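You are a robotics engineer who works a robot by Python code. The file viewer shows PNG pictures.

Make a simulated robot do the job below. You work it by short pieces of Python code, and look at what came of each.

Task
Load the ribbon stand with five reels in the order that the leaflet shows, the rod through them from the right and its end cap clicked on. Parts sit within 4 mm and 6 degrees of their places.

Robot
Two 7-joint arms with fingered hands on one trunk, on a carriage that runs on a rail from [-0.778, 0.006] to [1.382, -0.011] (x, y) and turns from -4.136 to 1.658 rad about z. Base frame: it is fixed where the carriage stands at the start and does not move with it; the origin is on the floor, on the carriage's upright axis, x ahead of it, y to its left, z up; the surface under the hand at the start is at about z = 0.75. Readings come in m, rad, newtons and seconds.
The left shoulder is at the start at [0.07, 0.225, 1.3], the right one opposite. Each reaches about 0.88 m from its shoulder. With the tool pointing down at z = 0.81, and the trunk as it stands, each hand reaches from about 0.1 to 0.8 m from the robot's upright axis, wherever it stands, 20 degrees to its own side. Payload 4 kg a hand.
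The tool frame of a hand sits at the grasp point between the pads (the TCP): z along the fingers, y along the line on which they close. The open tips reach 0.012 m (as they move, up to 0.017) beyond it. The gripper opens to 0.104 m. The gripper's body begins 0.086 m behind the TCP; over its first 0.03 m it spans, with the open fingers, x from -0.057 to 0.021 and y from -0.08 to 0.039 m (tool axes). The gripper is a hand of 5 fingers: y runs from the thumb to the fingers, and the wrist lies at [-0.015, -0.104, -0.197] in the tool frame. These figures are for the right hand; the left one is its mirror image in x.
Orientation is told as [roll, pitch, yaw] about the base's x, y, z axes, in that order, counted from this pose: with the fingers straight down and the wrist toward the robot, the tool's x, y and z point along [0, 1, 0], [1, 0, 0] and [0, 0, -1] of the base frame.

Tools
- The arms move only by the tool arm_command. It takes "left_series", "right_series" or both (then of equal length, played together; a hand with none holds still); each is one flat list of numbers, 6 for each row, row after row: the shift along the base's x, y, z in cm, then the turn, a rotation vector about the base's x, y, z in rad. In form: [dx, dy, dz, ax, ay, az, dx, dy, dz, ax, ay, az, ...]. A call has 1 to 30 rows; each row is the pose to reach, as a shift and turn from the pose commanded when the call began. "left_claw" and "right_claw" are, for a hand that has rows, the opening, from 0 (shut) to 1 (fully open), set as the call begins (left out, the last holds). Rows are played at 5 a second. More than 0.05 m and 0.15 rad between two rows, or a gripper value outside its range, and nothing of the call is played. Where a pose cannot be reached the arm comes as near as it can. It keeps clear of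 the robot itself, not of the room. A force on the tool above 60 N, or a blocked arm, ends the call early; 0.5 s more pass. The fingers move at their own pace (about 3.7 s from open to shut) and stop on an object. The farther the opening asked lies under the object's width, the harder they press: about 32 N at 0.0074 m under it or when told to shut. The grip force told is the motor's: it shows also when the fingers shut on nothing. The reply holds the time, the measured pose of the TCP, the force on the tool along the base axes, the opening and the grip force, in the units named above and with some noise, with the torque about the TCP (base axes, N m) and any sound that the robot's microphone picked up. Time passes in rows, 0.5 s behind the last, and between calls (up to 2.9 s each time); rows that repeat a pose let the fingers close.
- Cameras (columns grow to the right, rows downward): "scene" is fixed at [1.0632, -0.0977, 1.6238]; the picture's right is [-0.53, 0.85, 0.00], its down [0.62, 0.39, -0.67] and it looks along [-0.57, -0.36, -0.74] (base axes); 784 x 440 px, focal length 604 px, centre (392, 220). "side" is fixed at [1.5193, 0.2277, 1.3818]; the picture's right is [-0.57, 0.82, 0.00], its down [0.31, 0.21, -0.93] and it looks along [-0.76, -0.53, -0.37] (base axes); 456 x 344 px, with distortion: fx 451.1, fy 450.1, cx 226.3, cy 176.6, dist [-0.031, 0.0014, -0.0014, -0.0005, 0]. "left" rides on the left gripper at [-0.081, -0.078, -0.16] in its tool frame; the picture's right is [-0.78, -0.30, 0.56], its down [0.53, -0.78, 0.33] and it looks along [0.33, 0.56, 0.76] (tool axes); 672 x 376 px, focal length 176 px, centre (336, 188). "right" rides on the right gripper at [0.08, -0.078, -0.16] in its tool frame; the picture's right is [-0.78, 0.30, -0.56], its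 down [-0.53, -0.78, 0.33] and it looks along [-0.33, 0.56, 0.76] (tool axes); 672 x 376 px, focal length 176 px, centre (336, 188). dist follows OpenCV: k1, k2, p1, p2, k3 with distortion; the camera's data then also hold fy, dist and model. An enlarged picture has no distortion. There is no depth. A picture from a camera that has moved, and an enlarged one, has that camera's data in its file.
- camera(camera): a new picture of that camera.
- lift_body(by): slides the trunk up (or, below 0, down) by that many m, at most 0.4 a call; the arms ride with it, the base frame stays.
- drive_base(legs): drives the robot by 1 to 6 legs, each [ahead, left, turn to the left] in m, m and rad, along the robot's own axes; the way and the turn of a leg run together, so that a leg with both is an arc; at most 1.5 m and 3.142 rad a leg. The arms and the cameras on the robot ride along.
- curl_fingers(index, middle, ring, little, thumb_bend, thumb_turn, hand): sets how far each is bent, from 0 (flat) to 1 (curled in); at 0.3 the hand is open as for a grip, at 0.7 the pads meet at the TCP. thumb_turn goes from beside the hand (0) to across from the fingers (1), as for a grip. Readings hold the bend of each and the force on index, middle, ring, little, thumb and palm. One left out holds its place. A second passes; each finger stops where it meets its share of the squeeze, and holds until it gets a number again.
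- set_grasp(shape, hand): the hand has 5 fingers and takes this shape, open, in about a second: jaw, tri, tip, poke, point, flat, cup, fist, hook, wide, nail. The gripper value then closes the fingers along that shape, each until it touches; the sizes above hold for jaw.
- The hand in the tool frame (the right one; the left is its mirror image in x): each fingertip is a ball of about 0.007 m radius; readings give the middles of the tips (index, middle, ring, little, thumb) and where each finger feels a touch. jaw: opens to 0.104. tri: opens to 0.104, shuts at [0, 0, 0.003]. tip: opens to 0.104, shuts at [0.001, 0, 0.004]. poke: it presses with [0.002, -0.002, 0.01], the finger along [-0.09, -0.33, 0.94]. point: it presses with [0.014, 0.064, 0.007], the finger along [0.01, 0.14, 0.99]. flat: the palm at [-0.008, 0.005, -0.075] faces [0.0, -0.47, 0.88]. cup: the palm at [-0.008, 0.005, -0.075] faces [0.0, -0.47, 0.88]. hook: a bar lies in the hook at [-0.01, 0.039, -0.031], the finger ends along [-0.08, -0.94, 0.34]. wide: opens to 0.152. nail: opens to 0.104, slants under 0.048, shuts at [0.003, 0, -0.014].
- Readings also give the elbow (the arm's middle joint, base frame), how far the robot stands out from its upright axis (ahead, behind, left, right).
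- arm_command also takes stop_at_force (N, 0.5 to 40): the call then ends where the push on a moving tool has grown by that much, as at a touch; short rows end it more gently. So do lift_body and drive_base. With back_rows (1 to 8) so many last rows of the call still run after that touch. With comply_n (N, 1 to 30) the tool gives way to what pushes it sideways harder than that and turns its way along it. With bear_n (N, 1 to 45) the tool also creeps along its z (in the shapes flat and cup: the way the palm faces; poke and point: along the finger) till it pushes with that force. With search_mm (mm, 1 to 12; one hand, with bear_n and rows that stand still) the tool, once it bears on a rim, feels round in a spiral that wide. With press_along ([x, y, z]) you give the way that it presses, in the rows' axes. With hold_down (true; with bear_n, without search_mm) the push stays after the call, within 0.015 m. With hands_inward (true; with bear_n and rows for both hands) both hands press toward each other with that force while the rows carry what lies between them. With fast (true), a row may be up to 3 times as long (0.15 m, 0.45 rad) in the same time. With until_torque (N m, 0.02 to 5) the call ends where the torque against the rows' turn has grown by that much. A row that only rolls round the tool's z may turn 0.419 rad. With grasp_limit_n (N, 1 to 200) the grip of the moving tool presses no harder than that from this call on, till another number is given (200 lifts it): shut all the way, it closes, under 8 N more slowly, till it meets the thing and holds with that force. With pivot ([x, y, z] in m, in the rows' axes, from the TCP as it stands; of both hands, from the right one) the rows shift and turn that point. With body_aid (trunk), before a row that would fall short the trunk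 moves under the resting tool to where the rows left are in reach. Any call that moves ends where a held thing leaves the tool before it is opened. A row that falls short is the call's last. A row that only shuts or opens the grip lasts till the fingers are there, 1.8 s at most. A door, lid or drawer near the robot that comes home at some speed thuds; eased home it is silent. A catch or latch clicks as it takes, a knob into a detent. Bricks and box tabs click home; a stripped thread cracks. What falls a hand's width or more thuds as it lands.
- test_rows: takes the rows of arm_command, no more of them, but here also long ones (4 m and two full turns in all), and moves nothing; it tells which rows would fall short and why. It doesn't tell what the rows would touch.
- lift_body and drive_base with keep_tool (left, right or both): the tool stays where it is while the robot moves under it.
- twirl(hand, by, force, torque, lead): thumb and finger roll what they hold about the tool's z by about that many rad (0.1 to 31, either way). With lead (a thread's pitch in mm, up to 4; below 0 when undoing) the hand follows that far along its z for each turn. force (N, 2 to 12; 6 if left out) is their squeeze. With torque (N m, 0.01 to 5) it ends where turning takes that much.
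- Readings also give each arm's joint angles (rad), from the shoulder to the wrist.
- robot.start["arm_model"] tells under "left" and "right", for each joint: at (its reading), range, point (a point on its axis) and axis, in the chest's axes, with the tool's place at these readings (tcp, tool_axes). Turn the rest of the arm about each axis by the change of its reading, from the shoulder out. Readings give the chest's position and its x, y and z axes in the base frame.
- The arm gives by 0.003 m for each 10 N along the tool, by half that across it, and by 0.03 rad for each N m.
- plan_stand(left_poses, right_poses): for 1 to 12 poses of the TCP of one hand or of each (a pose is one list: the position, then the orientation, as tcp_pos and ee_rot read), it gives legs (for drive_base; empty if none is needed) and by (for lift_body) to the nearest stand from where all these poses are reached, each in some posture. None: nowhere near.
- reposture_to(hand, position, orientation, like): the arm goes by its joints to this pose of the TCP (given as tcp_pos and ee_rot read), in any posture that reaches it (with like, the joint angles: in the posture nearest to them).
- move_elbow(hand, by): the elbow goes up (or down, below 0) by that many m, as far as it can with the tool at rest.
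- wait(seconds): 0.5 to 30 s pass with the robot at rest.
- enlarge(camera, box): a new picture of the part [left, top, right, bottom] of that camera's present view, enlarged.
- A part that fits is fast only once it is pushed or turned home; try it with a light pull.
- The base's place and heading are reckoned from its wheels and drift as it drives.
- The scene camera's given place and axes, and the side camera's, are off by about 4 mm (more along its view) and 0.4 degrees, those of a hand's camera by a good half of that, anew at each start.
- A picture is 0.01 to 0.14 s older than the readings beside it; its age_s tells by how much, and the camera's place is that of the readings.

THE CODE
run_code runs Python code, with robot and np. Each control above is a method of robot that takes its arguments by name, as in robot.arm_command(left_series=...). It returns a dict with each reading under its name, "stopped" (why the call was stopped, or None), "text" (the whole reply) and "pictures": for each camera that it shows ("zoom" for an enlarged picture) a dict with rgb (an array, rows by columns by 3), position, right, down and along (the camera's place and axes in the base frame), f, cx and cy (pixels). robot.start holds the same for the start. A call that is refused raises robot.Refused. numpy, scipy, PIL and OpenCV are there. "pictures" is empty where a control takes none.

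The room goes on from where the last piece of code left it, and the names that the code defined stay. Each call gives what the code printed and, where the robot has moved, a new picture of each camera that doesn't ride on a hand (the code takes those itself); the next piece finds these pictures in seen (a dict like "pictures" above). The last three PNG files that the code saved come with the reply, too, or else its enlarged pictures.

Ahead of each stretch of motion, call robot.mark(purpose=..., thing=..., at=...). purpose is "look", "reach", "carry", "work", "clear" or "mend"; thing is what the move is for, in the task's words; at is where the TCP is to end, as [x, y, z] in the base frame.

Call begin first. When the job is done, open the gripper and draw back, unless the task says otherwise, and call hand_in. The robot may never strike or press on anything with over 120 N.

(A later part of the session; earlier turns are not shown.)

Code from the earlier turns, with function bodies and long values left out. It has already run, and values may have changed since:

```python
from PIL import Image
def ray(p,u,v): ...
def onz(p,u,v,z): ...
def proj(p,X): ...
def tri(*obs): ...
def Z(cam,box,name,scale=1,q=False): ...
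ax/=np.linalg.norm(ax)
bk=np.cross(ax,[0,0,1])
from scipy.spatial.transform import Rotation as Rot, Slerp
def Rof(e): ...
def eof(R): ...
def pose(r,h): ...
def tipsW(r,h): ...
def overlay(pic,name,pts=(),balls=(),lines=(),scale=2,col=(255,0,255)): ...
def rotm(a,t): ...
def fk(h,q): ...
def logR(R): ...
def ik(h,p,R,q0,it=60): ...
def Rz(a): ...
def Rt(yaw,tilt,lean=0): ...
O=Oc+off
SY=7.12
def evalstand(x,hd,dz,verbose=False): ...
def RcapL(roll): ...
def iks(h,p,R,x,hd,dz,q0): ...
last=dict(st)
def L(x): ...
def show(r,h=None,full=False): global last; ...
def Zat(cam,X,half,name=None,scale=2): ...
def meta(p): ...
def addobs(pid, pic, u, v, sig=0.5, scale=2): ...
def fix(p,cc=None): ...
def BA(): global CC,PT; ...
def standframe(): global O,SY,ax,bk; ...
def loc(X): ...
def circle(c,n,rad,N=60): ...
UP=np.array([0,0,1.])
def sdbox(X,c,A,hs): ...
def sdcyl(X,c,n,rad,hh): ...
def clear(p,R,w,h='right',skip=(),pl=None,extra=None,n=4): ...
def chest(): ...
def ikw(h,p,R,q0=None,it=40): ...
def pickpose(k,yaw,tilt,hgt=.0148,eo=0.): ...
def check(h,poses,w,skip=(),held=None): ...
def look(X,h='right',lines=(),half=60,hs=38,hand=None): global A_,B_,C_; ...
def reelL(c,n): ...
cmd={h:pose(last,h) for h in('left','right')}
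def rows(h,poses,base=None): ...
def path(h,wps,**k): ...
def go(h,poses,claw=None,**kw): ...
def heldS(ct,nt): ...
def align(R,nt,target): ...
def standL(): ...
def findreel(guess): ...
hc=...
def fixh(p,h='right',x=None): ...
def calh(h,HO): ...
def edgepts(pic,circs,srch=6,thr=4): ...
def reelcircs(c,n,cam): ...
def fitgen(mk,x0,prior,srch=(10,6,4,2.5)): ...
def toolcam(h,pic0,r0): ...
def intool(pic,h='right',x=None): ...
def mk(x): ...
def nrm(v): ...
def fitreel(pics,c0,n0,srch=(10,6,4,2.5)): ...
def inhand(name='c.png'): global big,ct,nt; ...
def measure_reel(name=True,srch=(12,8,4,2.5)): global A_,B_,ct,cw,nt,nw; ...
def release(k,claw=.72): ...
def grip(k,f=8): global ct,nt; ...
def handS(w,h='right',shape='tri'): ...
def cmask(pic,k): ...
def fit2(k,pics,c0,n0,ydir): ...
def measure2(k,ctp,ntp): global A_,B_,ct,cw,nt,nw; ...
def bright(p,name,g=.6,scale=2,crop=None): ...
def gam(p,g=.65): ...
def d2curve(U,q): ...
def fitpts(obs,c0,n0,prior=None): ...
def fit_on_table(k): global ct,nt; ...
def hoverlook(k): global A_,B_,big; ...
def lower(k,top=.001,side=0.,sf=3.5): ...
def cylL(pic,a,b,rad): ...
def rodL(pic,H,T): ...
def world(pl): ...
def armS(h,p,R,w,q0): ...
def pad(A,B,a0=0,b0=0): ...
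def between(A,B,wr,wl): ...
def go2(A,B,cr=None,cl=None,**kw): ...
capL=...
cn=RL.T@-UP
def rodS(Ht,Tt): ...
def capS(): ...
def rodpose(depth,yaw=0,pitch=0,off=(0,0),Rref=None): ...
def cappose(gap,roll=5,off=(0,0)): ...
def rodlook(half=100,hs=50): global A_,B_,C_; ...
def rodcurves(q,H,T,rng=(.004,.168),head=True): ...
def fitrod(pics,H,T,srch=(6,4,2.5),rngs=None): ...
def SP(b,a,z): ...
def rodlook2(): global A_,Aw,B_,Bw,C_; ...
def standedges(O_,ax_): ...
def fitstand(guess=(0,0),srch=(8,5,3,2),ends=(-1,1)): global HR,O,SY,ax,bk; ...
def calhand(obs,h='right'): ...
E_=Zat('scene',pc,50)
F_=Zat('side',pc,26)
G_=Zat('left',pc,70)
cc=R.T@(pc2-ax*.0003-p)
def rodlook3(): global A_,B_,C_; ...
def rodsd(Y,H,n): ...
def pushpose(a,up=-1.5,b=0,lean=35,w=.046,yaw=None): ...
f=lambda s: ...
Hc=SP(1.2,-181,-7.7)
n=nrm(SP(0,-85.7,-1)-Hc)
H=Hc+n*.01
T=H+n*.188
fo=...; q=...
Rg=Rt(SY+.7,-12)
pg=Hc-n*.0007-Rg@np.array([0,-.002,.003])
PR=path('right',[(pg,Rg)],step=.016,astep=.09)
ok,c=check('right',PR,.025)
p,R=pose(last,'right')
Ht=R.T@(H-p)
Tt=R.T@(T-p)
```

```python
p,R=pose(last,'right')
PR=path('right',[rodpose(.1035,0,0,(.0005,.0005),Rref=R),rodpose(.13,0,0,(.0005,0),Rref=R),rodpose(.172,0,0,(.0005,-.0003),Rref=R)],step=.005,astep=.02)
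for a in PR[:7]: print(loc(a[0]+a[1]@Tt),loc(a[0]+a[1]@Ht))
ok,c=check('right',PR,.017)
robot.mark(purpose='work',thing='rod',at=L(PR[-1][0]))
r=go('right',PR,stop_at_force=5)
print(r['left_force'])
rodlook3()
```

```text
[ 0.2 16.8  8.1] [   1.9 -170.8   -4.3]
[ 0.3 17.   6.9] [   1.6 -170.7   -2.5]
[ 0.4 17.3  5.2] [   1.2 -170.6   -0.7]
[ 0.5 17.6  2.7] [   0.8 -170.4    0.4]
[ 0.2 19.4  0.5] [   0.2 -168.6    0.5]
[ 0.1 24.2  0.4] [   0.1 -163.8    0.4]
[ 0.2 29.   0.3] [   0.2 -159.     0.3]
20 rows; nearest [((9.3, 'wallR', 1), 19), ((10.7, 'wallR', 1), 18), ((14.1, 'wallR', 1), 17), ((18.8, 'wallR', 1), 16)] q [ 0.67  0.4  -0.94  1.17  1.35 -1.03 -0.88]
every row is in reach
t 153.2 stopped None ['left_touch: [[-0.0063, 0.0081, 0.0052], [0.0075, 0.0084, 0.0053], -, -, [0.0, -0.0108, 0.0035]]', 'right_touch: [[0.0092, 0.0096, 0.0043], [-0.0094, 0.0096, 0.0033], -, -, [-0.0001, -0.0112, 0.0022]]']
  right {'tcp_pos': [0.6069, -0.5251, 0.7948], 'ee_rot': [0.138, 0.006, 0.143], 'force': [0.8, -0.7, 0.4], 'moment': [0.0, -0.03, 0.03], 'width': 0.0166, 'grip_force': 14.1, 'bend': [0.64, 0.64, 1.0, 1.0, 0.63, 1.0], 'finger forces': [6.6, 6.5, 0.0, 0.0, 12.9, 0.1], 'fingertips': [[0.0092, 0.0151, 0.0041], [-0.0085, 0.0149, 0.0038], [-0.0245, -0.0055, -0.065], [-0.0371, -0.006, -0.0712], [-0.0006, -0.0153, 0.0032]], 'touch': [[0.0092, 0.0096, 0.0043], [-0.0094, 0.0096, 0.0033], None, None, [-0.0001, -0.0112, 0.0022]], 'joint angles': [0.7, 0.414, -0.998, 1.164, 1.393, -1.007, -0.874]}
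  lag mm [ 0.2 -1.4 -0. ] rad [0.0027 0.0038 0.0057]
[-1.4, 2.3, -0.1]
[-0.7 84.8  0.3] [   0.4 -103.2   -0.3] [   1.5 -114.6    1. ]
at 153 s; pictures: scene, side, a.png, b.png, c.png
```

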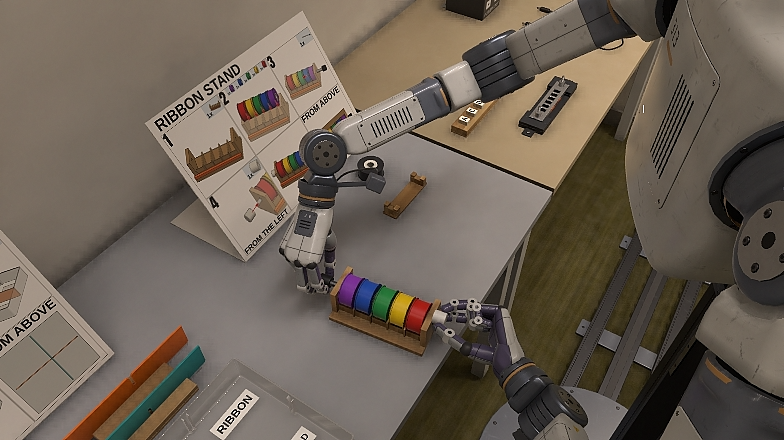

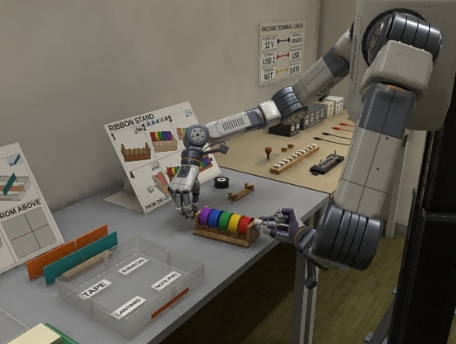

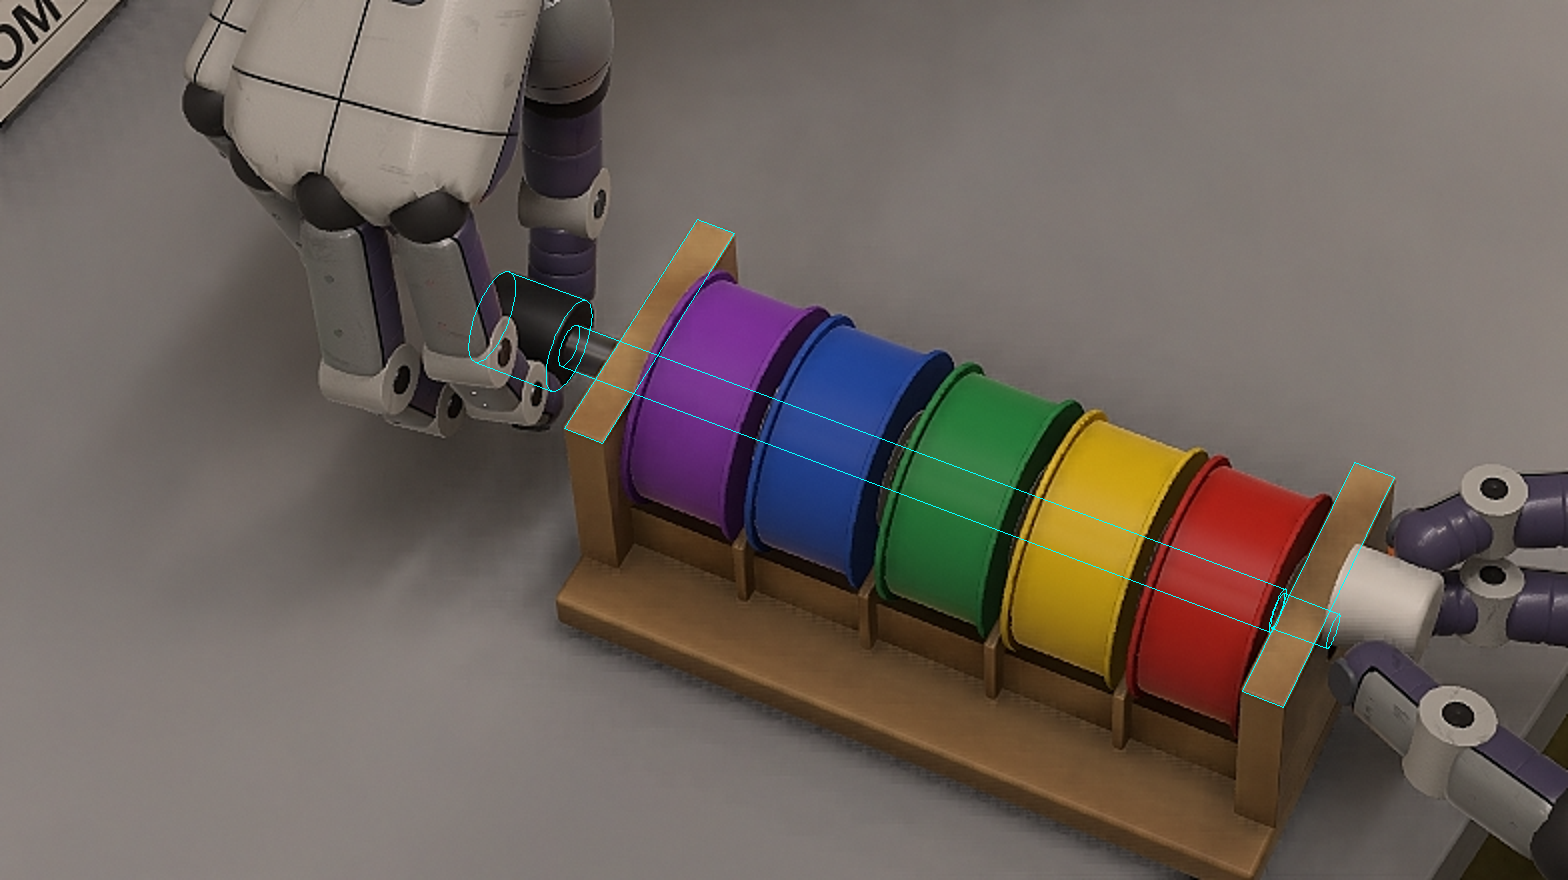

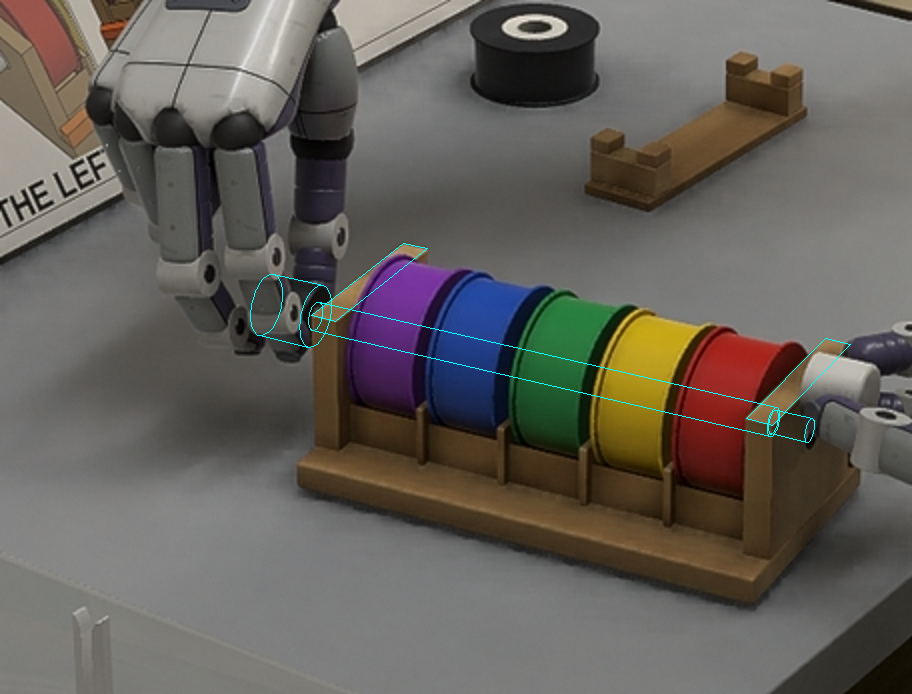

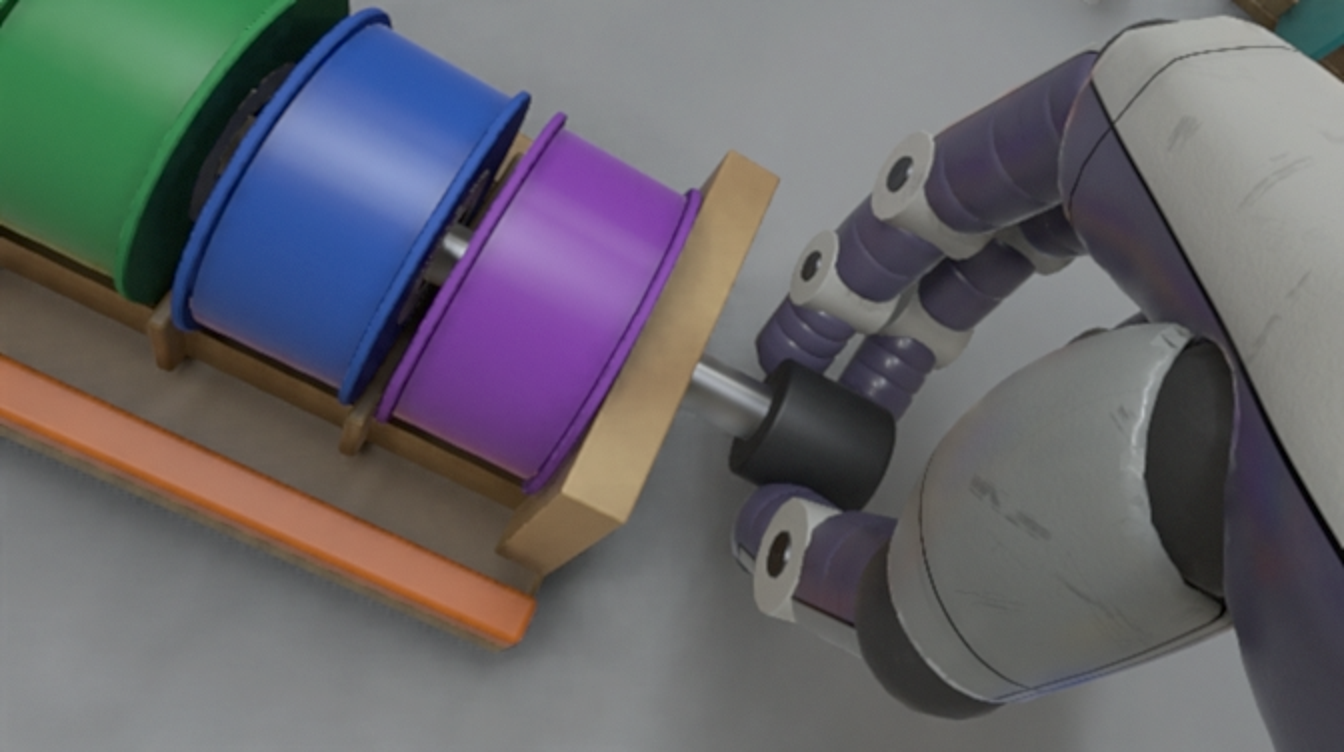

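```python
HL=O+ax*.0857
def leftlook(hs=40,hd=22,hh=56,X=None):
    global E_,F_,G_
    X=O+ax*.093 if X is None else X
    p,R=pose(last,'left');pc=p+R@cc;n=R@cn;print('cap',loc(pc),np.round(np.degrees([n@bk,n[2]]),1))
    E_=Zat('scene',X,hs);F_=Zat('side',X,hd);G_=Zat('left',X,hh)
    overlay(fix(E_),'a.png',lines=capL(fix(E_),pc,n)+standL()[1:2])
    overlay(fix(F_),'b.png',lines=capL(fix(F_),pc,n)+standL()[1:2])
    bright(G_,'c.png',.7)
leftlook();show(last,'left')
```

```text
cap [-0.2 97.  17.1] [-0.  -0.1]
t 153.2 stopped None ['left_touch: [[-0.0063, 0.0081, 0.0052], [0.0075, 0.0084, 0.0053], -, -, [0.0, -0.0108, 0.0035]]', 'right_touch: [[0.0092, 0.0096, 0.0043], [-0.0094, 0.0096, 0.0033], -, -, [-0.0001, -0.0112, 0.0022]]']
  left {'tcp_pos': [0.5774, -0.3081, 0.8102], 'ee_rot': [1.564, 0.087, -3.008], 'force': [-1.4, 2.3, -0.1], 'moment': [0.03, -0.01, 0.0], 'width': 0.0135, 'grip_force': 8.3, 'bend': [0.67, 0.64, 1.0, 1.0, 0.64, 1.0], 'finger forces': [5.2, 2.5, 0.1, 0.1, 6.9, 0.0], 'fingertips': [[-0.0083, 0.0126, 0.0033], [0.0089, 0.0144, 0.0035], [0.0248, -0.0038, -0.0664], [0.0372, -0.0047, -0.071], [-0.0011, -0.016, 0.003]], 'touch': [[-0.0063, 0.0081, 0.0052], [0.0075, 0.0084, 0.0053], None, None, [0.0, -0.0108, 0.0035]], 'joint angles': [0.293, 0.609, -1.684, 1.63, -1.916, -0.744, 0.738]}
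at 153 s; pictures: a.png, b.png, c.png
```

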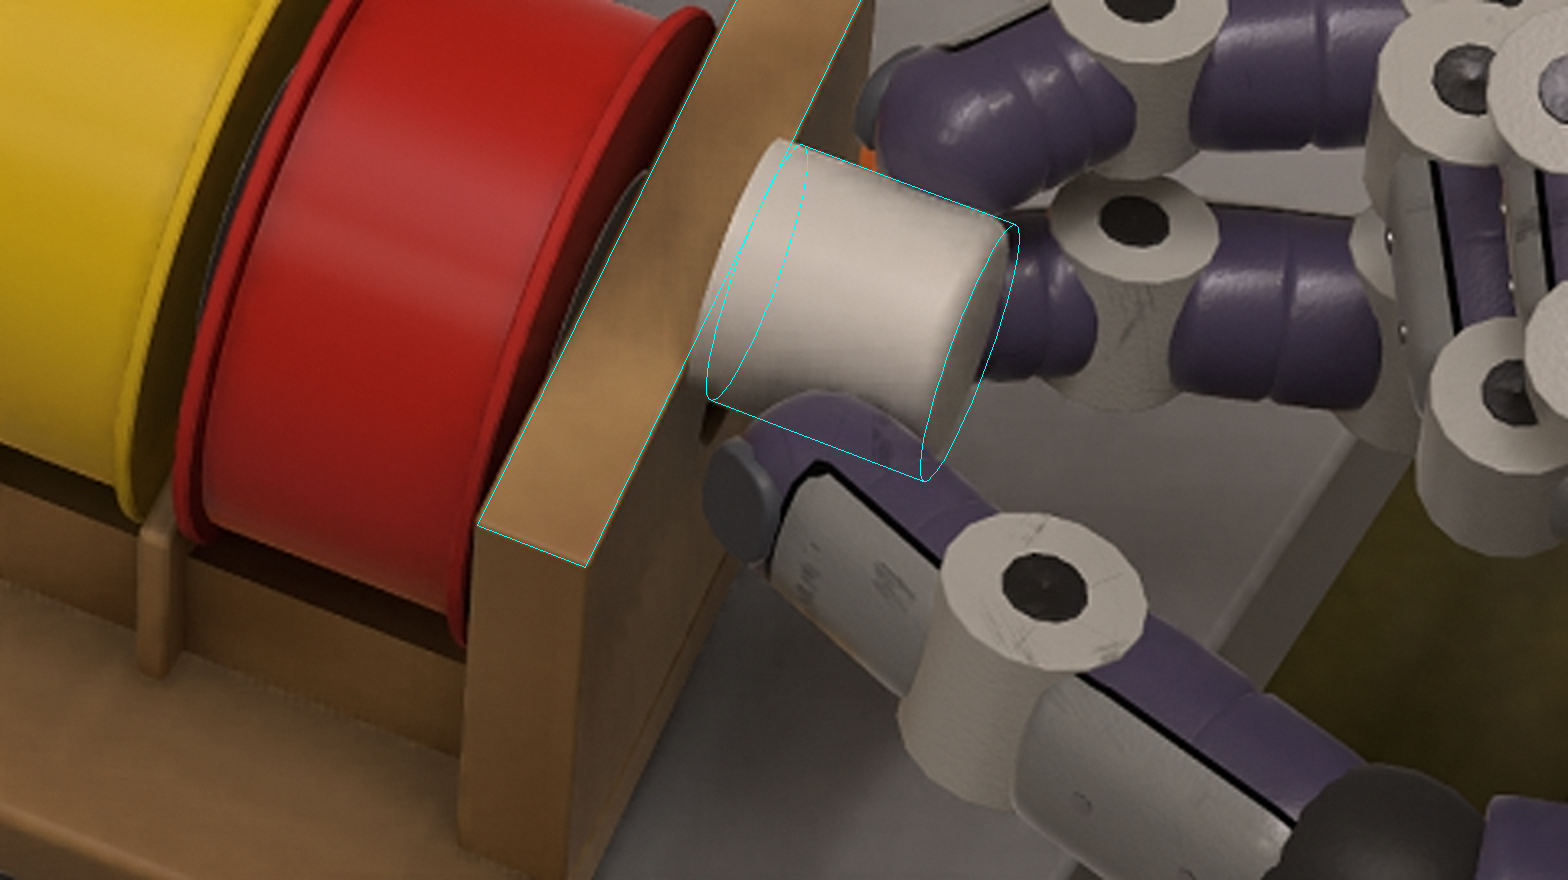

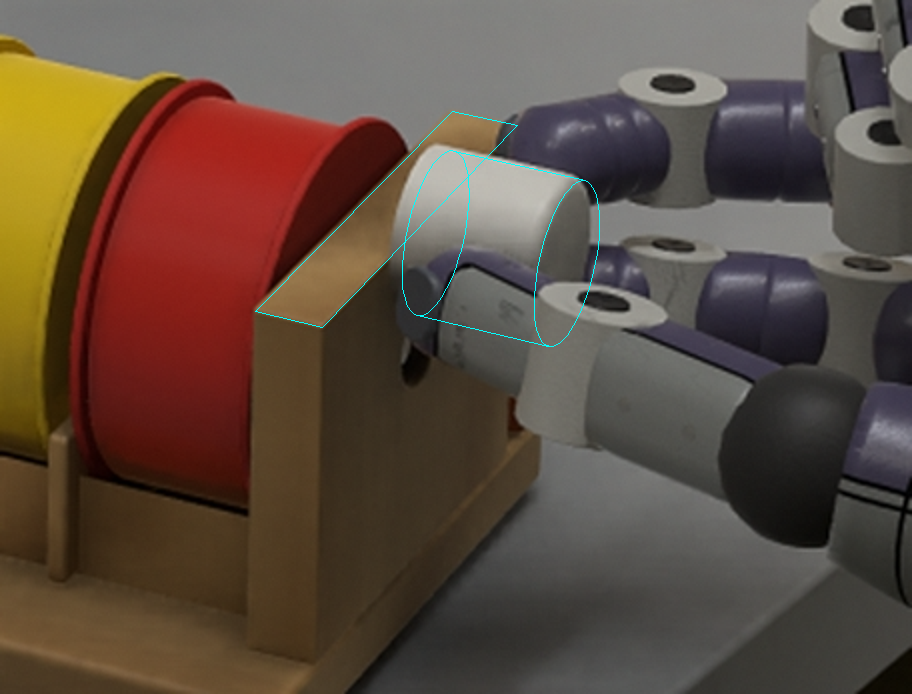

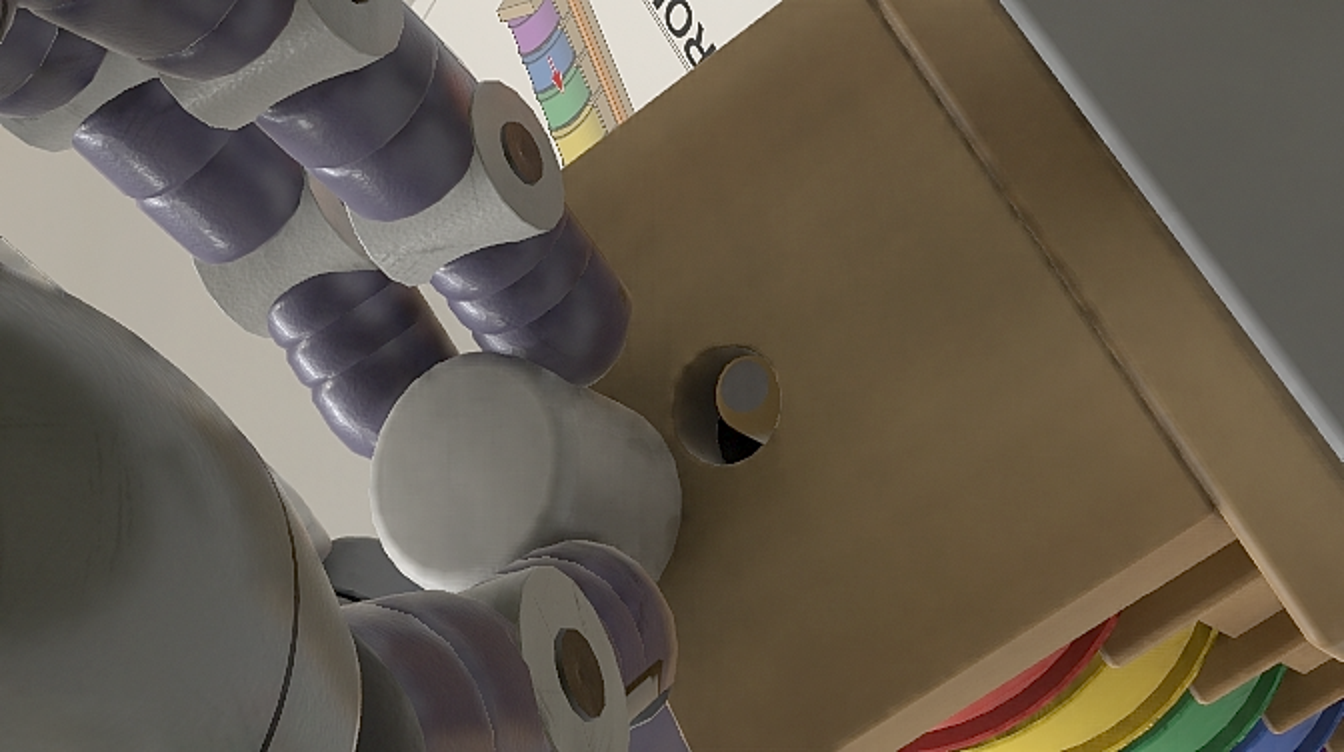

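```python
def onplane(pic,u,v,a):
    o,d=ray(pic,u/2,v/2);s=((O+ax*a/1000-o)@ax)/(d@ax);return o+d*s
G2=Zat('left',HL,56)
xl=calhand([(G_,HL,np.array([726.5,405]))],'left');Gf=fixh(G_,'left',xl)
print(loc(onplane(Gf,726.5,405,85.7)))
for a in(83,84,85):print(loc(onplane(Gf,743,385,a)))
im=Image.fromarray(G_['rgb']).crop((320,155,410,250)).resize((900,950),Image.BICUBIC);Image.fromarray((255*(np.array(im)/255.)**.6).astype('uint8')).save('c.png')
```

```text
handcam [-0.0012 -0.0007  0.0003  0.0017 -0.0028  0.0002] [-0.1 -0.1 -0.8 -0.5  0.2  0.3 -0.6  0. ]
[ 0.  85.7 -0. ]
[-2.  83.  -1.6]
[-1.5 84.  -1.9]
[-1.  85.  -2.2]
at 153 s; pictures: c.png
```

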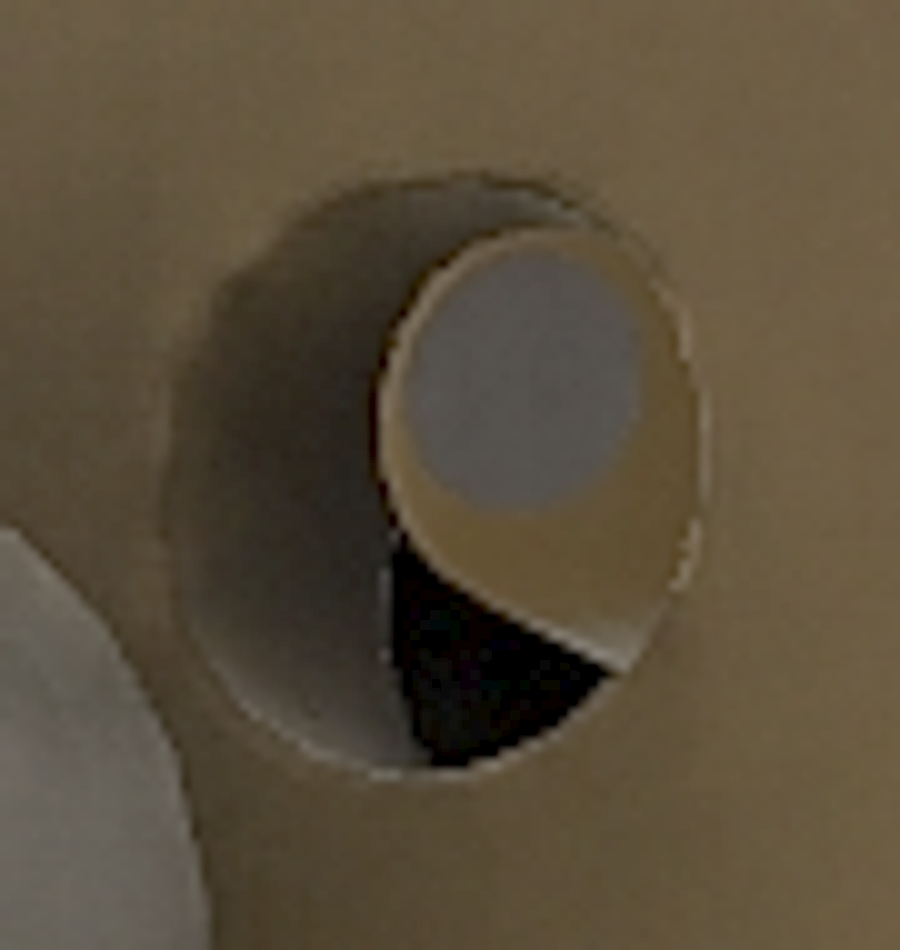

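```python
def nudge(db,da,du,tb,tu):
    p0,R0c=cmd['right'];Hh=p0+R0c@Ht;Q=Rot.from_rotvec(-UP*(tb-db)/188+bk*(tu-du)/188).as_matrix();R=Q@R0c
    return Hh+(bk*db+ax*da+UP*du)/1000-R@Ht,R
e=nudge(-.3,3,-.5,1.6,2.6);print(loc(e[0]+e[1]@Tt),loc(e[0]+e[1]@Ht))
robot.mark(purpose='work',thing='rod',at=L(e[0]))
r=go('right',path('right',[e],N=3),stop_at_force=4)
p,R=pose(last,'right');print(loc(p+R@Tt),loc(p+R@Ht),r['left_force'],r['left_grip_force'])
def holelook():
    global G_
    G_=Zat('left',HL,56)
    im=Image.fromarray(G_['rgb']).crop((310,155,410,250)).resize((1000,950),Image.BICUBIC);Image.fromarray((255*(np.array(im)/255.)**.6).astype('uint8')).save('c.png')
holelook()
```

```text
[ 2.1 89.3  2.3] [  0.2 -98.7  -0.8]
t 154.1 stopped None ['left_touch: [[-0.0065, 0.0089, 0.0047], [0.0063, 0.0104, 0.0055], -, -, [0.0011, -0.0108, 0.0034]]', 'right_touch: [[0.0086, 0.0099, 0.0043], [-0.0096, 0.0095, 0.0028], -, -, [-0.0003, -0.0115, 0.0017]]']
  right {'tcp_pos': [0.6057, -0.5221, 0.7944], 'ee_rot': [0.148, -0.001, 0.133], 'force': [0.4, -1.1, 1.5], 'moment': [-0.03, -0.02, -0.03], 'width': 0.0166, 'grip_force': 14.0, 'bend': [0.64, 0.64, 1.0, 1.0, 0.63, 1.0], 'finger forces': [6.8, 6.6, 0.0, 0.0, 12.7, 0.0], 'fingertips': [[0.0092, 0.0151, 0.0041], [-0.0085, 0.0149, 0.0038], [-0.0245, -0.0055, -0.065], [-0.0371, -0.006, -0.0712], [-0.0006, -0.0153, 0.0032]], 'touch': [[0.0086, 0.0099, 0.0043], [-0.0096, 0.0095, 0.0028], None, None, [-0.0003, -0.0115, 0.0017]], 'joint angles': [0.691, 0.419, -0.993, 1.171, 1.398, -1.005, -0.869]}
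  lag mm [-0.2 -1.3  0.3] rad [-0.0028 -0.004   0.0058]
[ 0.6 88.   1.9] [  -0.2 -100.    -0.6] [0.1, 1.7, -1.0] 8.2
at 154 s; pictures: scene, side, c.png
```

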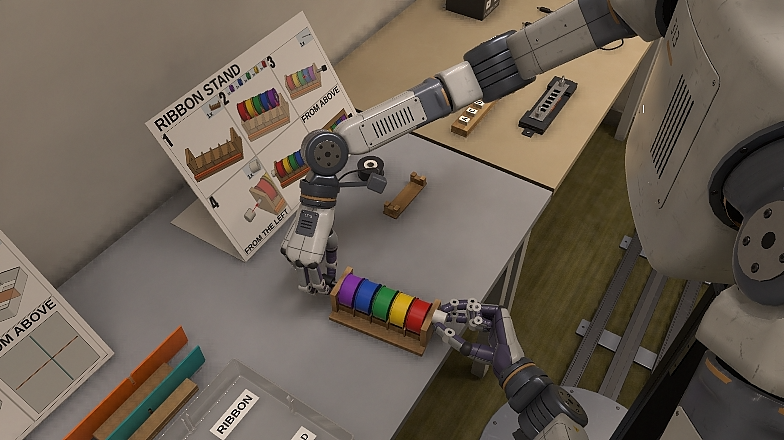

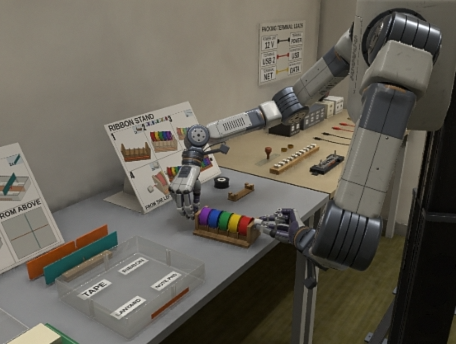

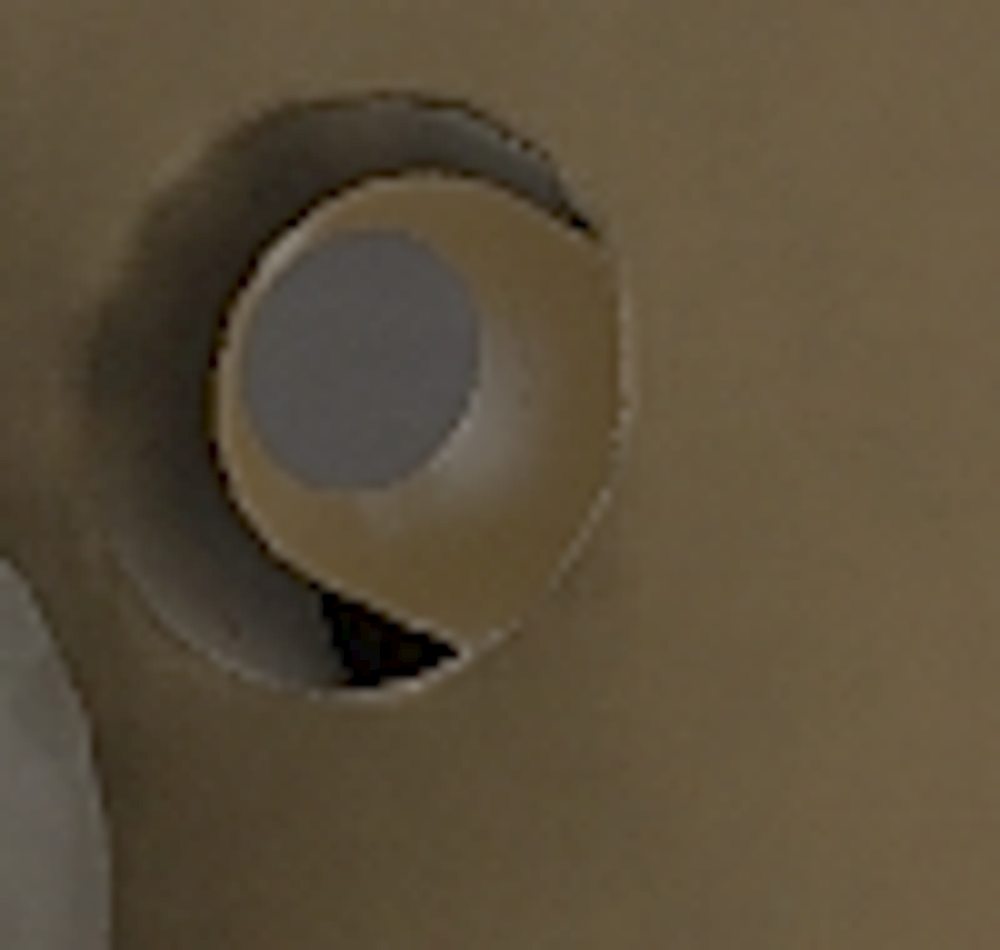

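```python
def tipoff(hole,tip,aa):
    f=lambda x:(np.array(x)/10+[310,155])*2
    xl=calhand([(G_,HL,f(hole))],'left');Gf=fixh(G_,'left',xl)
    for a in aa:print(loc(onplane(Gf,*f(tip),a)))
tipoff((360,397),(360,358),(87,87.5,88))
```

```text
handcam [-0.0012 -0.0008  0.0003  0.0019 -0.0029  0.0002] [-0.1 -0.1 -0.8 -0.5  0.2  0.4 -0.6  0. ]
[-0.  87.  -0.8]
[ 0.2 87.5 -0.9]
[ 0.5 88.  -1.1]
at 154 s; pictures: none, as the robot has not moved
```

```python
PR=[nudge(0,.3,-.15,-.1,.8),nudge(0,1.2,-.15,-.1,.9),nudge(0,2.6,-.15,-.1,.9),nudge(0,4.2,-.1,-.1,.7),nudge(0,5.3,0,-.1,.4)]
robot.mark(purpose='work',thing='rod',at=L(PR[-1][0]))
r=go('right',PR,stop_at_force=4)
p,R=pose(last,'right');print(loc(p+R@Tt),loc(p+R@Ht),r['left_force'],r['left_grip_force'])
rodlook3();holelook()
```

```text
t 155.3 stopped None ['left_touch: [[-0.0061, 0.0081, 0.0049], [0.0073, 0.0098, 0.0053], -, -, [0.0009, -0.0106, 0.0037]]', 'right_touch: [[0.009, 0.0097, 0.0034], [-0.0093, 0.0097, 0.0034], -, -, [-0.0003, -0.0109, 0.0017]]']
  right {'tcp_pos': [0.604, -0.5166, 0.795], 'ee_rot': [0.156, 0.003, 0.133], 'force': [-0.3, -0.8, 2.5], 'moment': [0.0, 0.01, 0.01], 'width': 0.0166, 'grip_force': 14.2, 'bend': [0.64, 0.64, 1.0, 1.0, 0.63, 1.0], 'finger forces': [6.5, 6.7, 0.0, 0.1, 12.9, 0.0], 'fingertips': [[0.0092, 0.0151, 0.0041], [-0.0085, 0.0149, 0.0038], [-0.0245, -0.0055, -0.065], [-0.0371, -0.006, -0.0712], [-0.0006, -0.0153, 0.0032]], 'touch': [[0.009, 0.0097, 0.0034], [-0.0093, 0.0097, 0.0034], None, None, [-0.0003, -0.0109, 0.0017]], 'joint angles': [0.688, 0.422, -0.997, 1.185, 1.393, -1.007, -0.853]}
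  lag mm [-1.2 -1.1  0.9] rad [0.0025 0.0007 0.0053]
[-0.4 93.6  4.1] [ -1.2 -94.3   0.1] [0.0, 1.2, -0.3] 8.3
[-0.4 93.6  4.1] [ -1.2 -94.3   0.1] [  -0.2 -105.8    1.2]
at 155 s; pictures: scene, side, a.png, b.png, c.png
```

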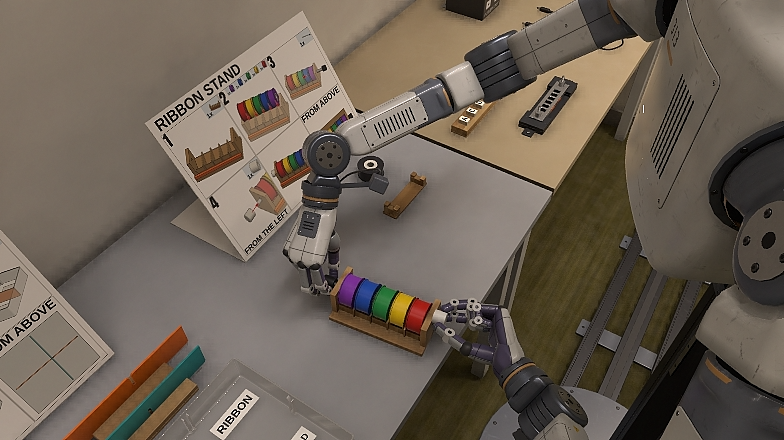

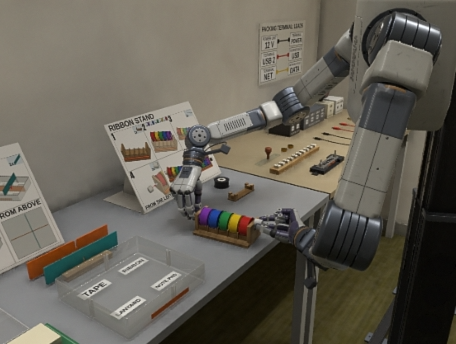

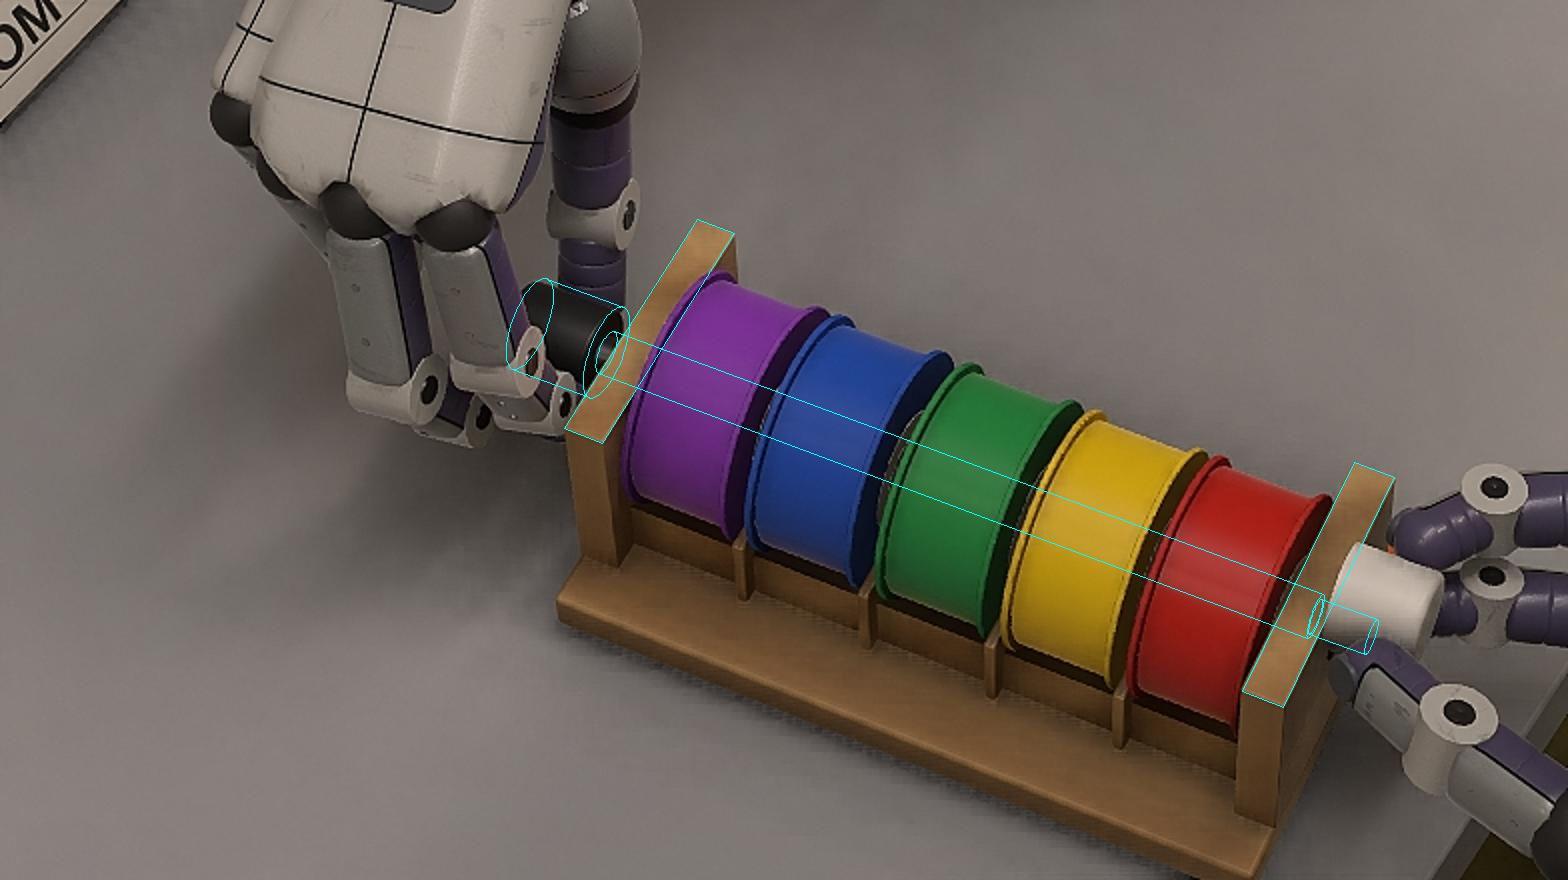

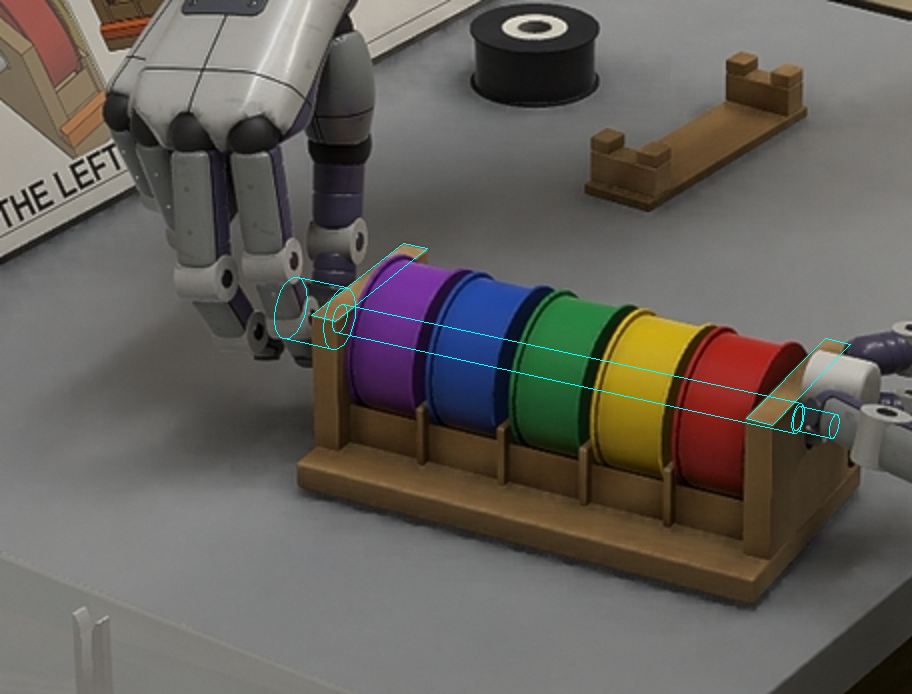

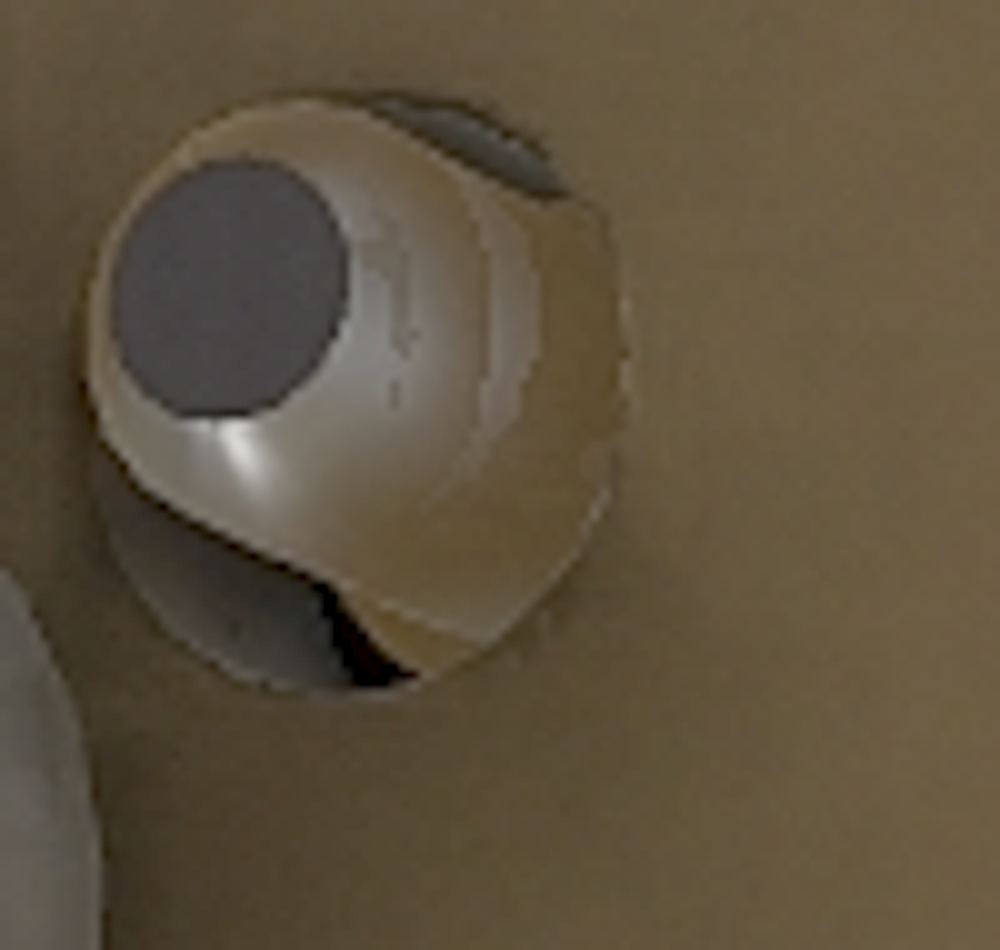

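```python
p0,R0_=cmd['right'];Hn=SP(-.3,-94.7,-1)
end=pushpose(-120,up=-1,lean=35)
sl=Slerp([0,1],Rot.from_matrix([R0_,end[1]]));f=lambda s:sl(s).as_matrix()
print(loc(end[0]))
wps=[(SP(1,-110,15),f(.06)),(SP(1,-111,30),f(.3)),(SP(1,-102,38),f(.7)),end]
PR=path('right',wps,step=.018)
q=last['right_joint angles']
for i,(p,R) in enumerate(PR):
    o=[];cl=[]
    for lag in(0,.5):
        w=min(.046,.023+.014*max(0,(i+1)*.2+.25-lag));X=handS(w);Y=p+X[:,:3]@R.T;o.append(float(round(1000*(rodsd(Y,Hn,ax)-X[:,3]).min(),1)));cl+=clear(p,R,w,extra=fo,n=1)
    q,e,mg,fo=ikw('right',p,R,q,12)
    print(i,loc(p),o,cl,np.round(q,2))
PP=path('right',[pushpose(-105.7)],step=.02,start=end)
check('right',PR+PP,.046);between(PR+PP,[cmd['left']]*len(PR+PP),.046,.015)
```

```text
[  0.  -93.3  27.5]
0 [   1.  -107.7    7.8] [10.1, 3.9] [(6.3, 'wallR', 2), (5.9, 'wallR', 2)] [ 0.69  0.44 -1.    1.22  1.36 -1.01 -0.77]
1 [   1.  -110.3   18.2] [14.8, 8.7] [(11.7, 'wallR', 13), (11.0, 'wallR', 2)] [ 0.71  0.45 -1.01  1.27  1.3  -1.01 -0.6 ]
2 [   1.  -110.8   24.4] [18.6, 13.0] [(9.5, 'wallR', 13), (10.7, 'wallR', 13)] [ 0.72  0.46 -1.02  1.31  1.22 -1.02 -0.39]
3 [   1.  -111.    28.5] [21.4, 16.1] [(10.2, 'wallR', 13), (10.7, 'wallR', 13)] [ 0.73  0.46 -1.04  1.34  1.14 -1.04 -0.2 ]
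4 [   1.  -110.8   31.2] [23.5, 18.3] [(13.0, 'wallR', 13), (12.4, 'wallR', 13)] [ 0.74  0.45 -1.05  1.36  1.07 -1.07 -0.02]
5 [   1.  -109.7   33.7] [24.4, 19.4] [(17.9, 'wallR', 13), (15.9, 'wallR', 13)] [ 0.75  0.45 -1.06  1.37  1.   -1.11  0.16]
6 [   1.  -107.6   35.7] [24.4, 19.4] [(22.8, 'purple', 13), (19.0, 'purple', 13)] [ 0.76  0.44 -1.08  1.39  0.95 -1.16  0.32]
7 [   1.1 -105.2   37.2] [21.5, 18.6] [(23.8, 'purple', 13), (21.3, 'purple', 13)] [ 0.77  0.43 -1.09  1.39  0.91 -1.21  0.48]
8 [   1.  -102.8   37.9] [18.3, 17.4] [(24.4, 'purple', 13), (23.7, 'purple', 13)] [ 0.79  0.41 -1.11  1.39  0.88 -1.26  0.63]
9 [   0.9 -100.6   37.6] [15.2, 15.2] [(24.4, 'purple', 13), (24.4, 'purple', 13)] [ 0.81  0.4  -1.13  1.38  0.86 -1.31  0.77]
10 [  0.7 -98.3  35.5] [12.3, 12.3] [(22.8, 'purple', 13), (22.8, 'purple', 13)] [ 0.82  0.38 -1.16  1.35  0.86 -1.36  0.91]
11 [  0.4 -95.8  32. ] [8.2, 8.2] [(20.1, 'purple', 13), (20.1, 'purple', 13)] [ 0.84  0.36 -1.19  1.33  0.87 -1.4   1.03]
12 [  0.1 -94.   28.9] [6.0, 6.0] [(17.8, 'purple', 13), (17.8, 'purple', 13)] [ 0.86  0.35 -1.22  1.3   0.88 -1.43  1.12]
13 [  0.  -93.3  27.5] [4.7, 4.7] [(16.7, 'purple', 13), (16.7, 'purple', 13)] [ 0.88  0.35 -1.25  1.29  0.91 -1.43  1.17]
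17 rows; nearest [((12.0, 'wallR', 13), 2), ((12.5, 'wallR', 2), 0), ((12.5, 'wallR', 13), 3), ((14.5, 'wallR', 13), 1)] q [ 0.91  0.38 -1.34  1.34  0.95 -1.4   1.24]
every row is in reach
arm to arm [187, 189, 184, 179, 174, 168, 163, 157, 152, 148, 145, 142, 140, 139, 134, 128, 125]
at 155 s; pictures: scene, side
```

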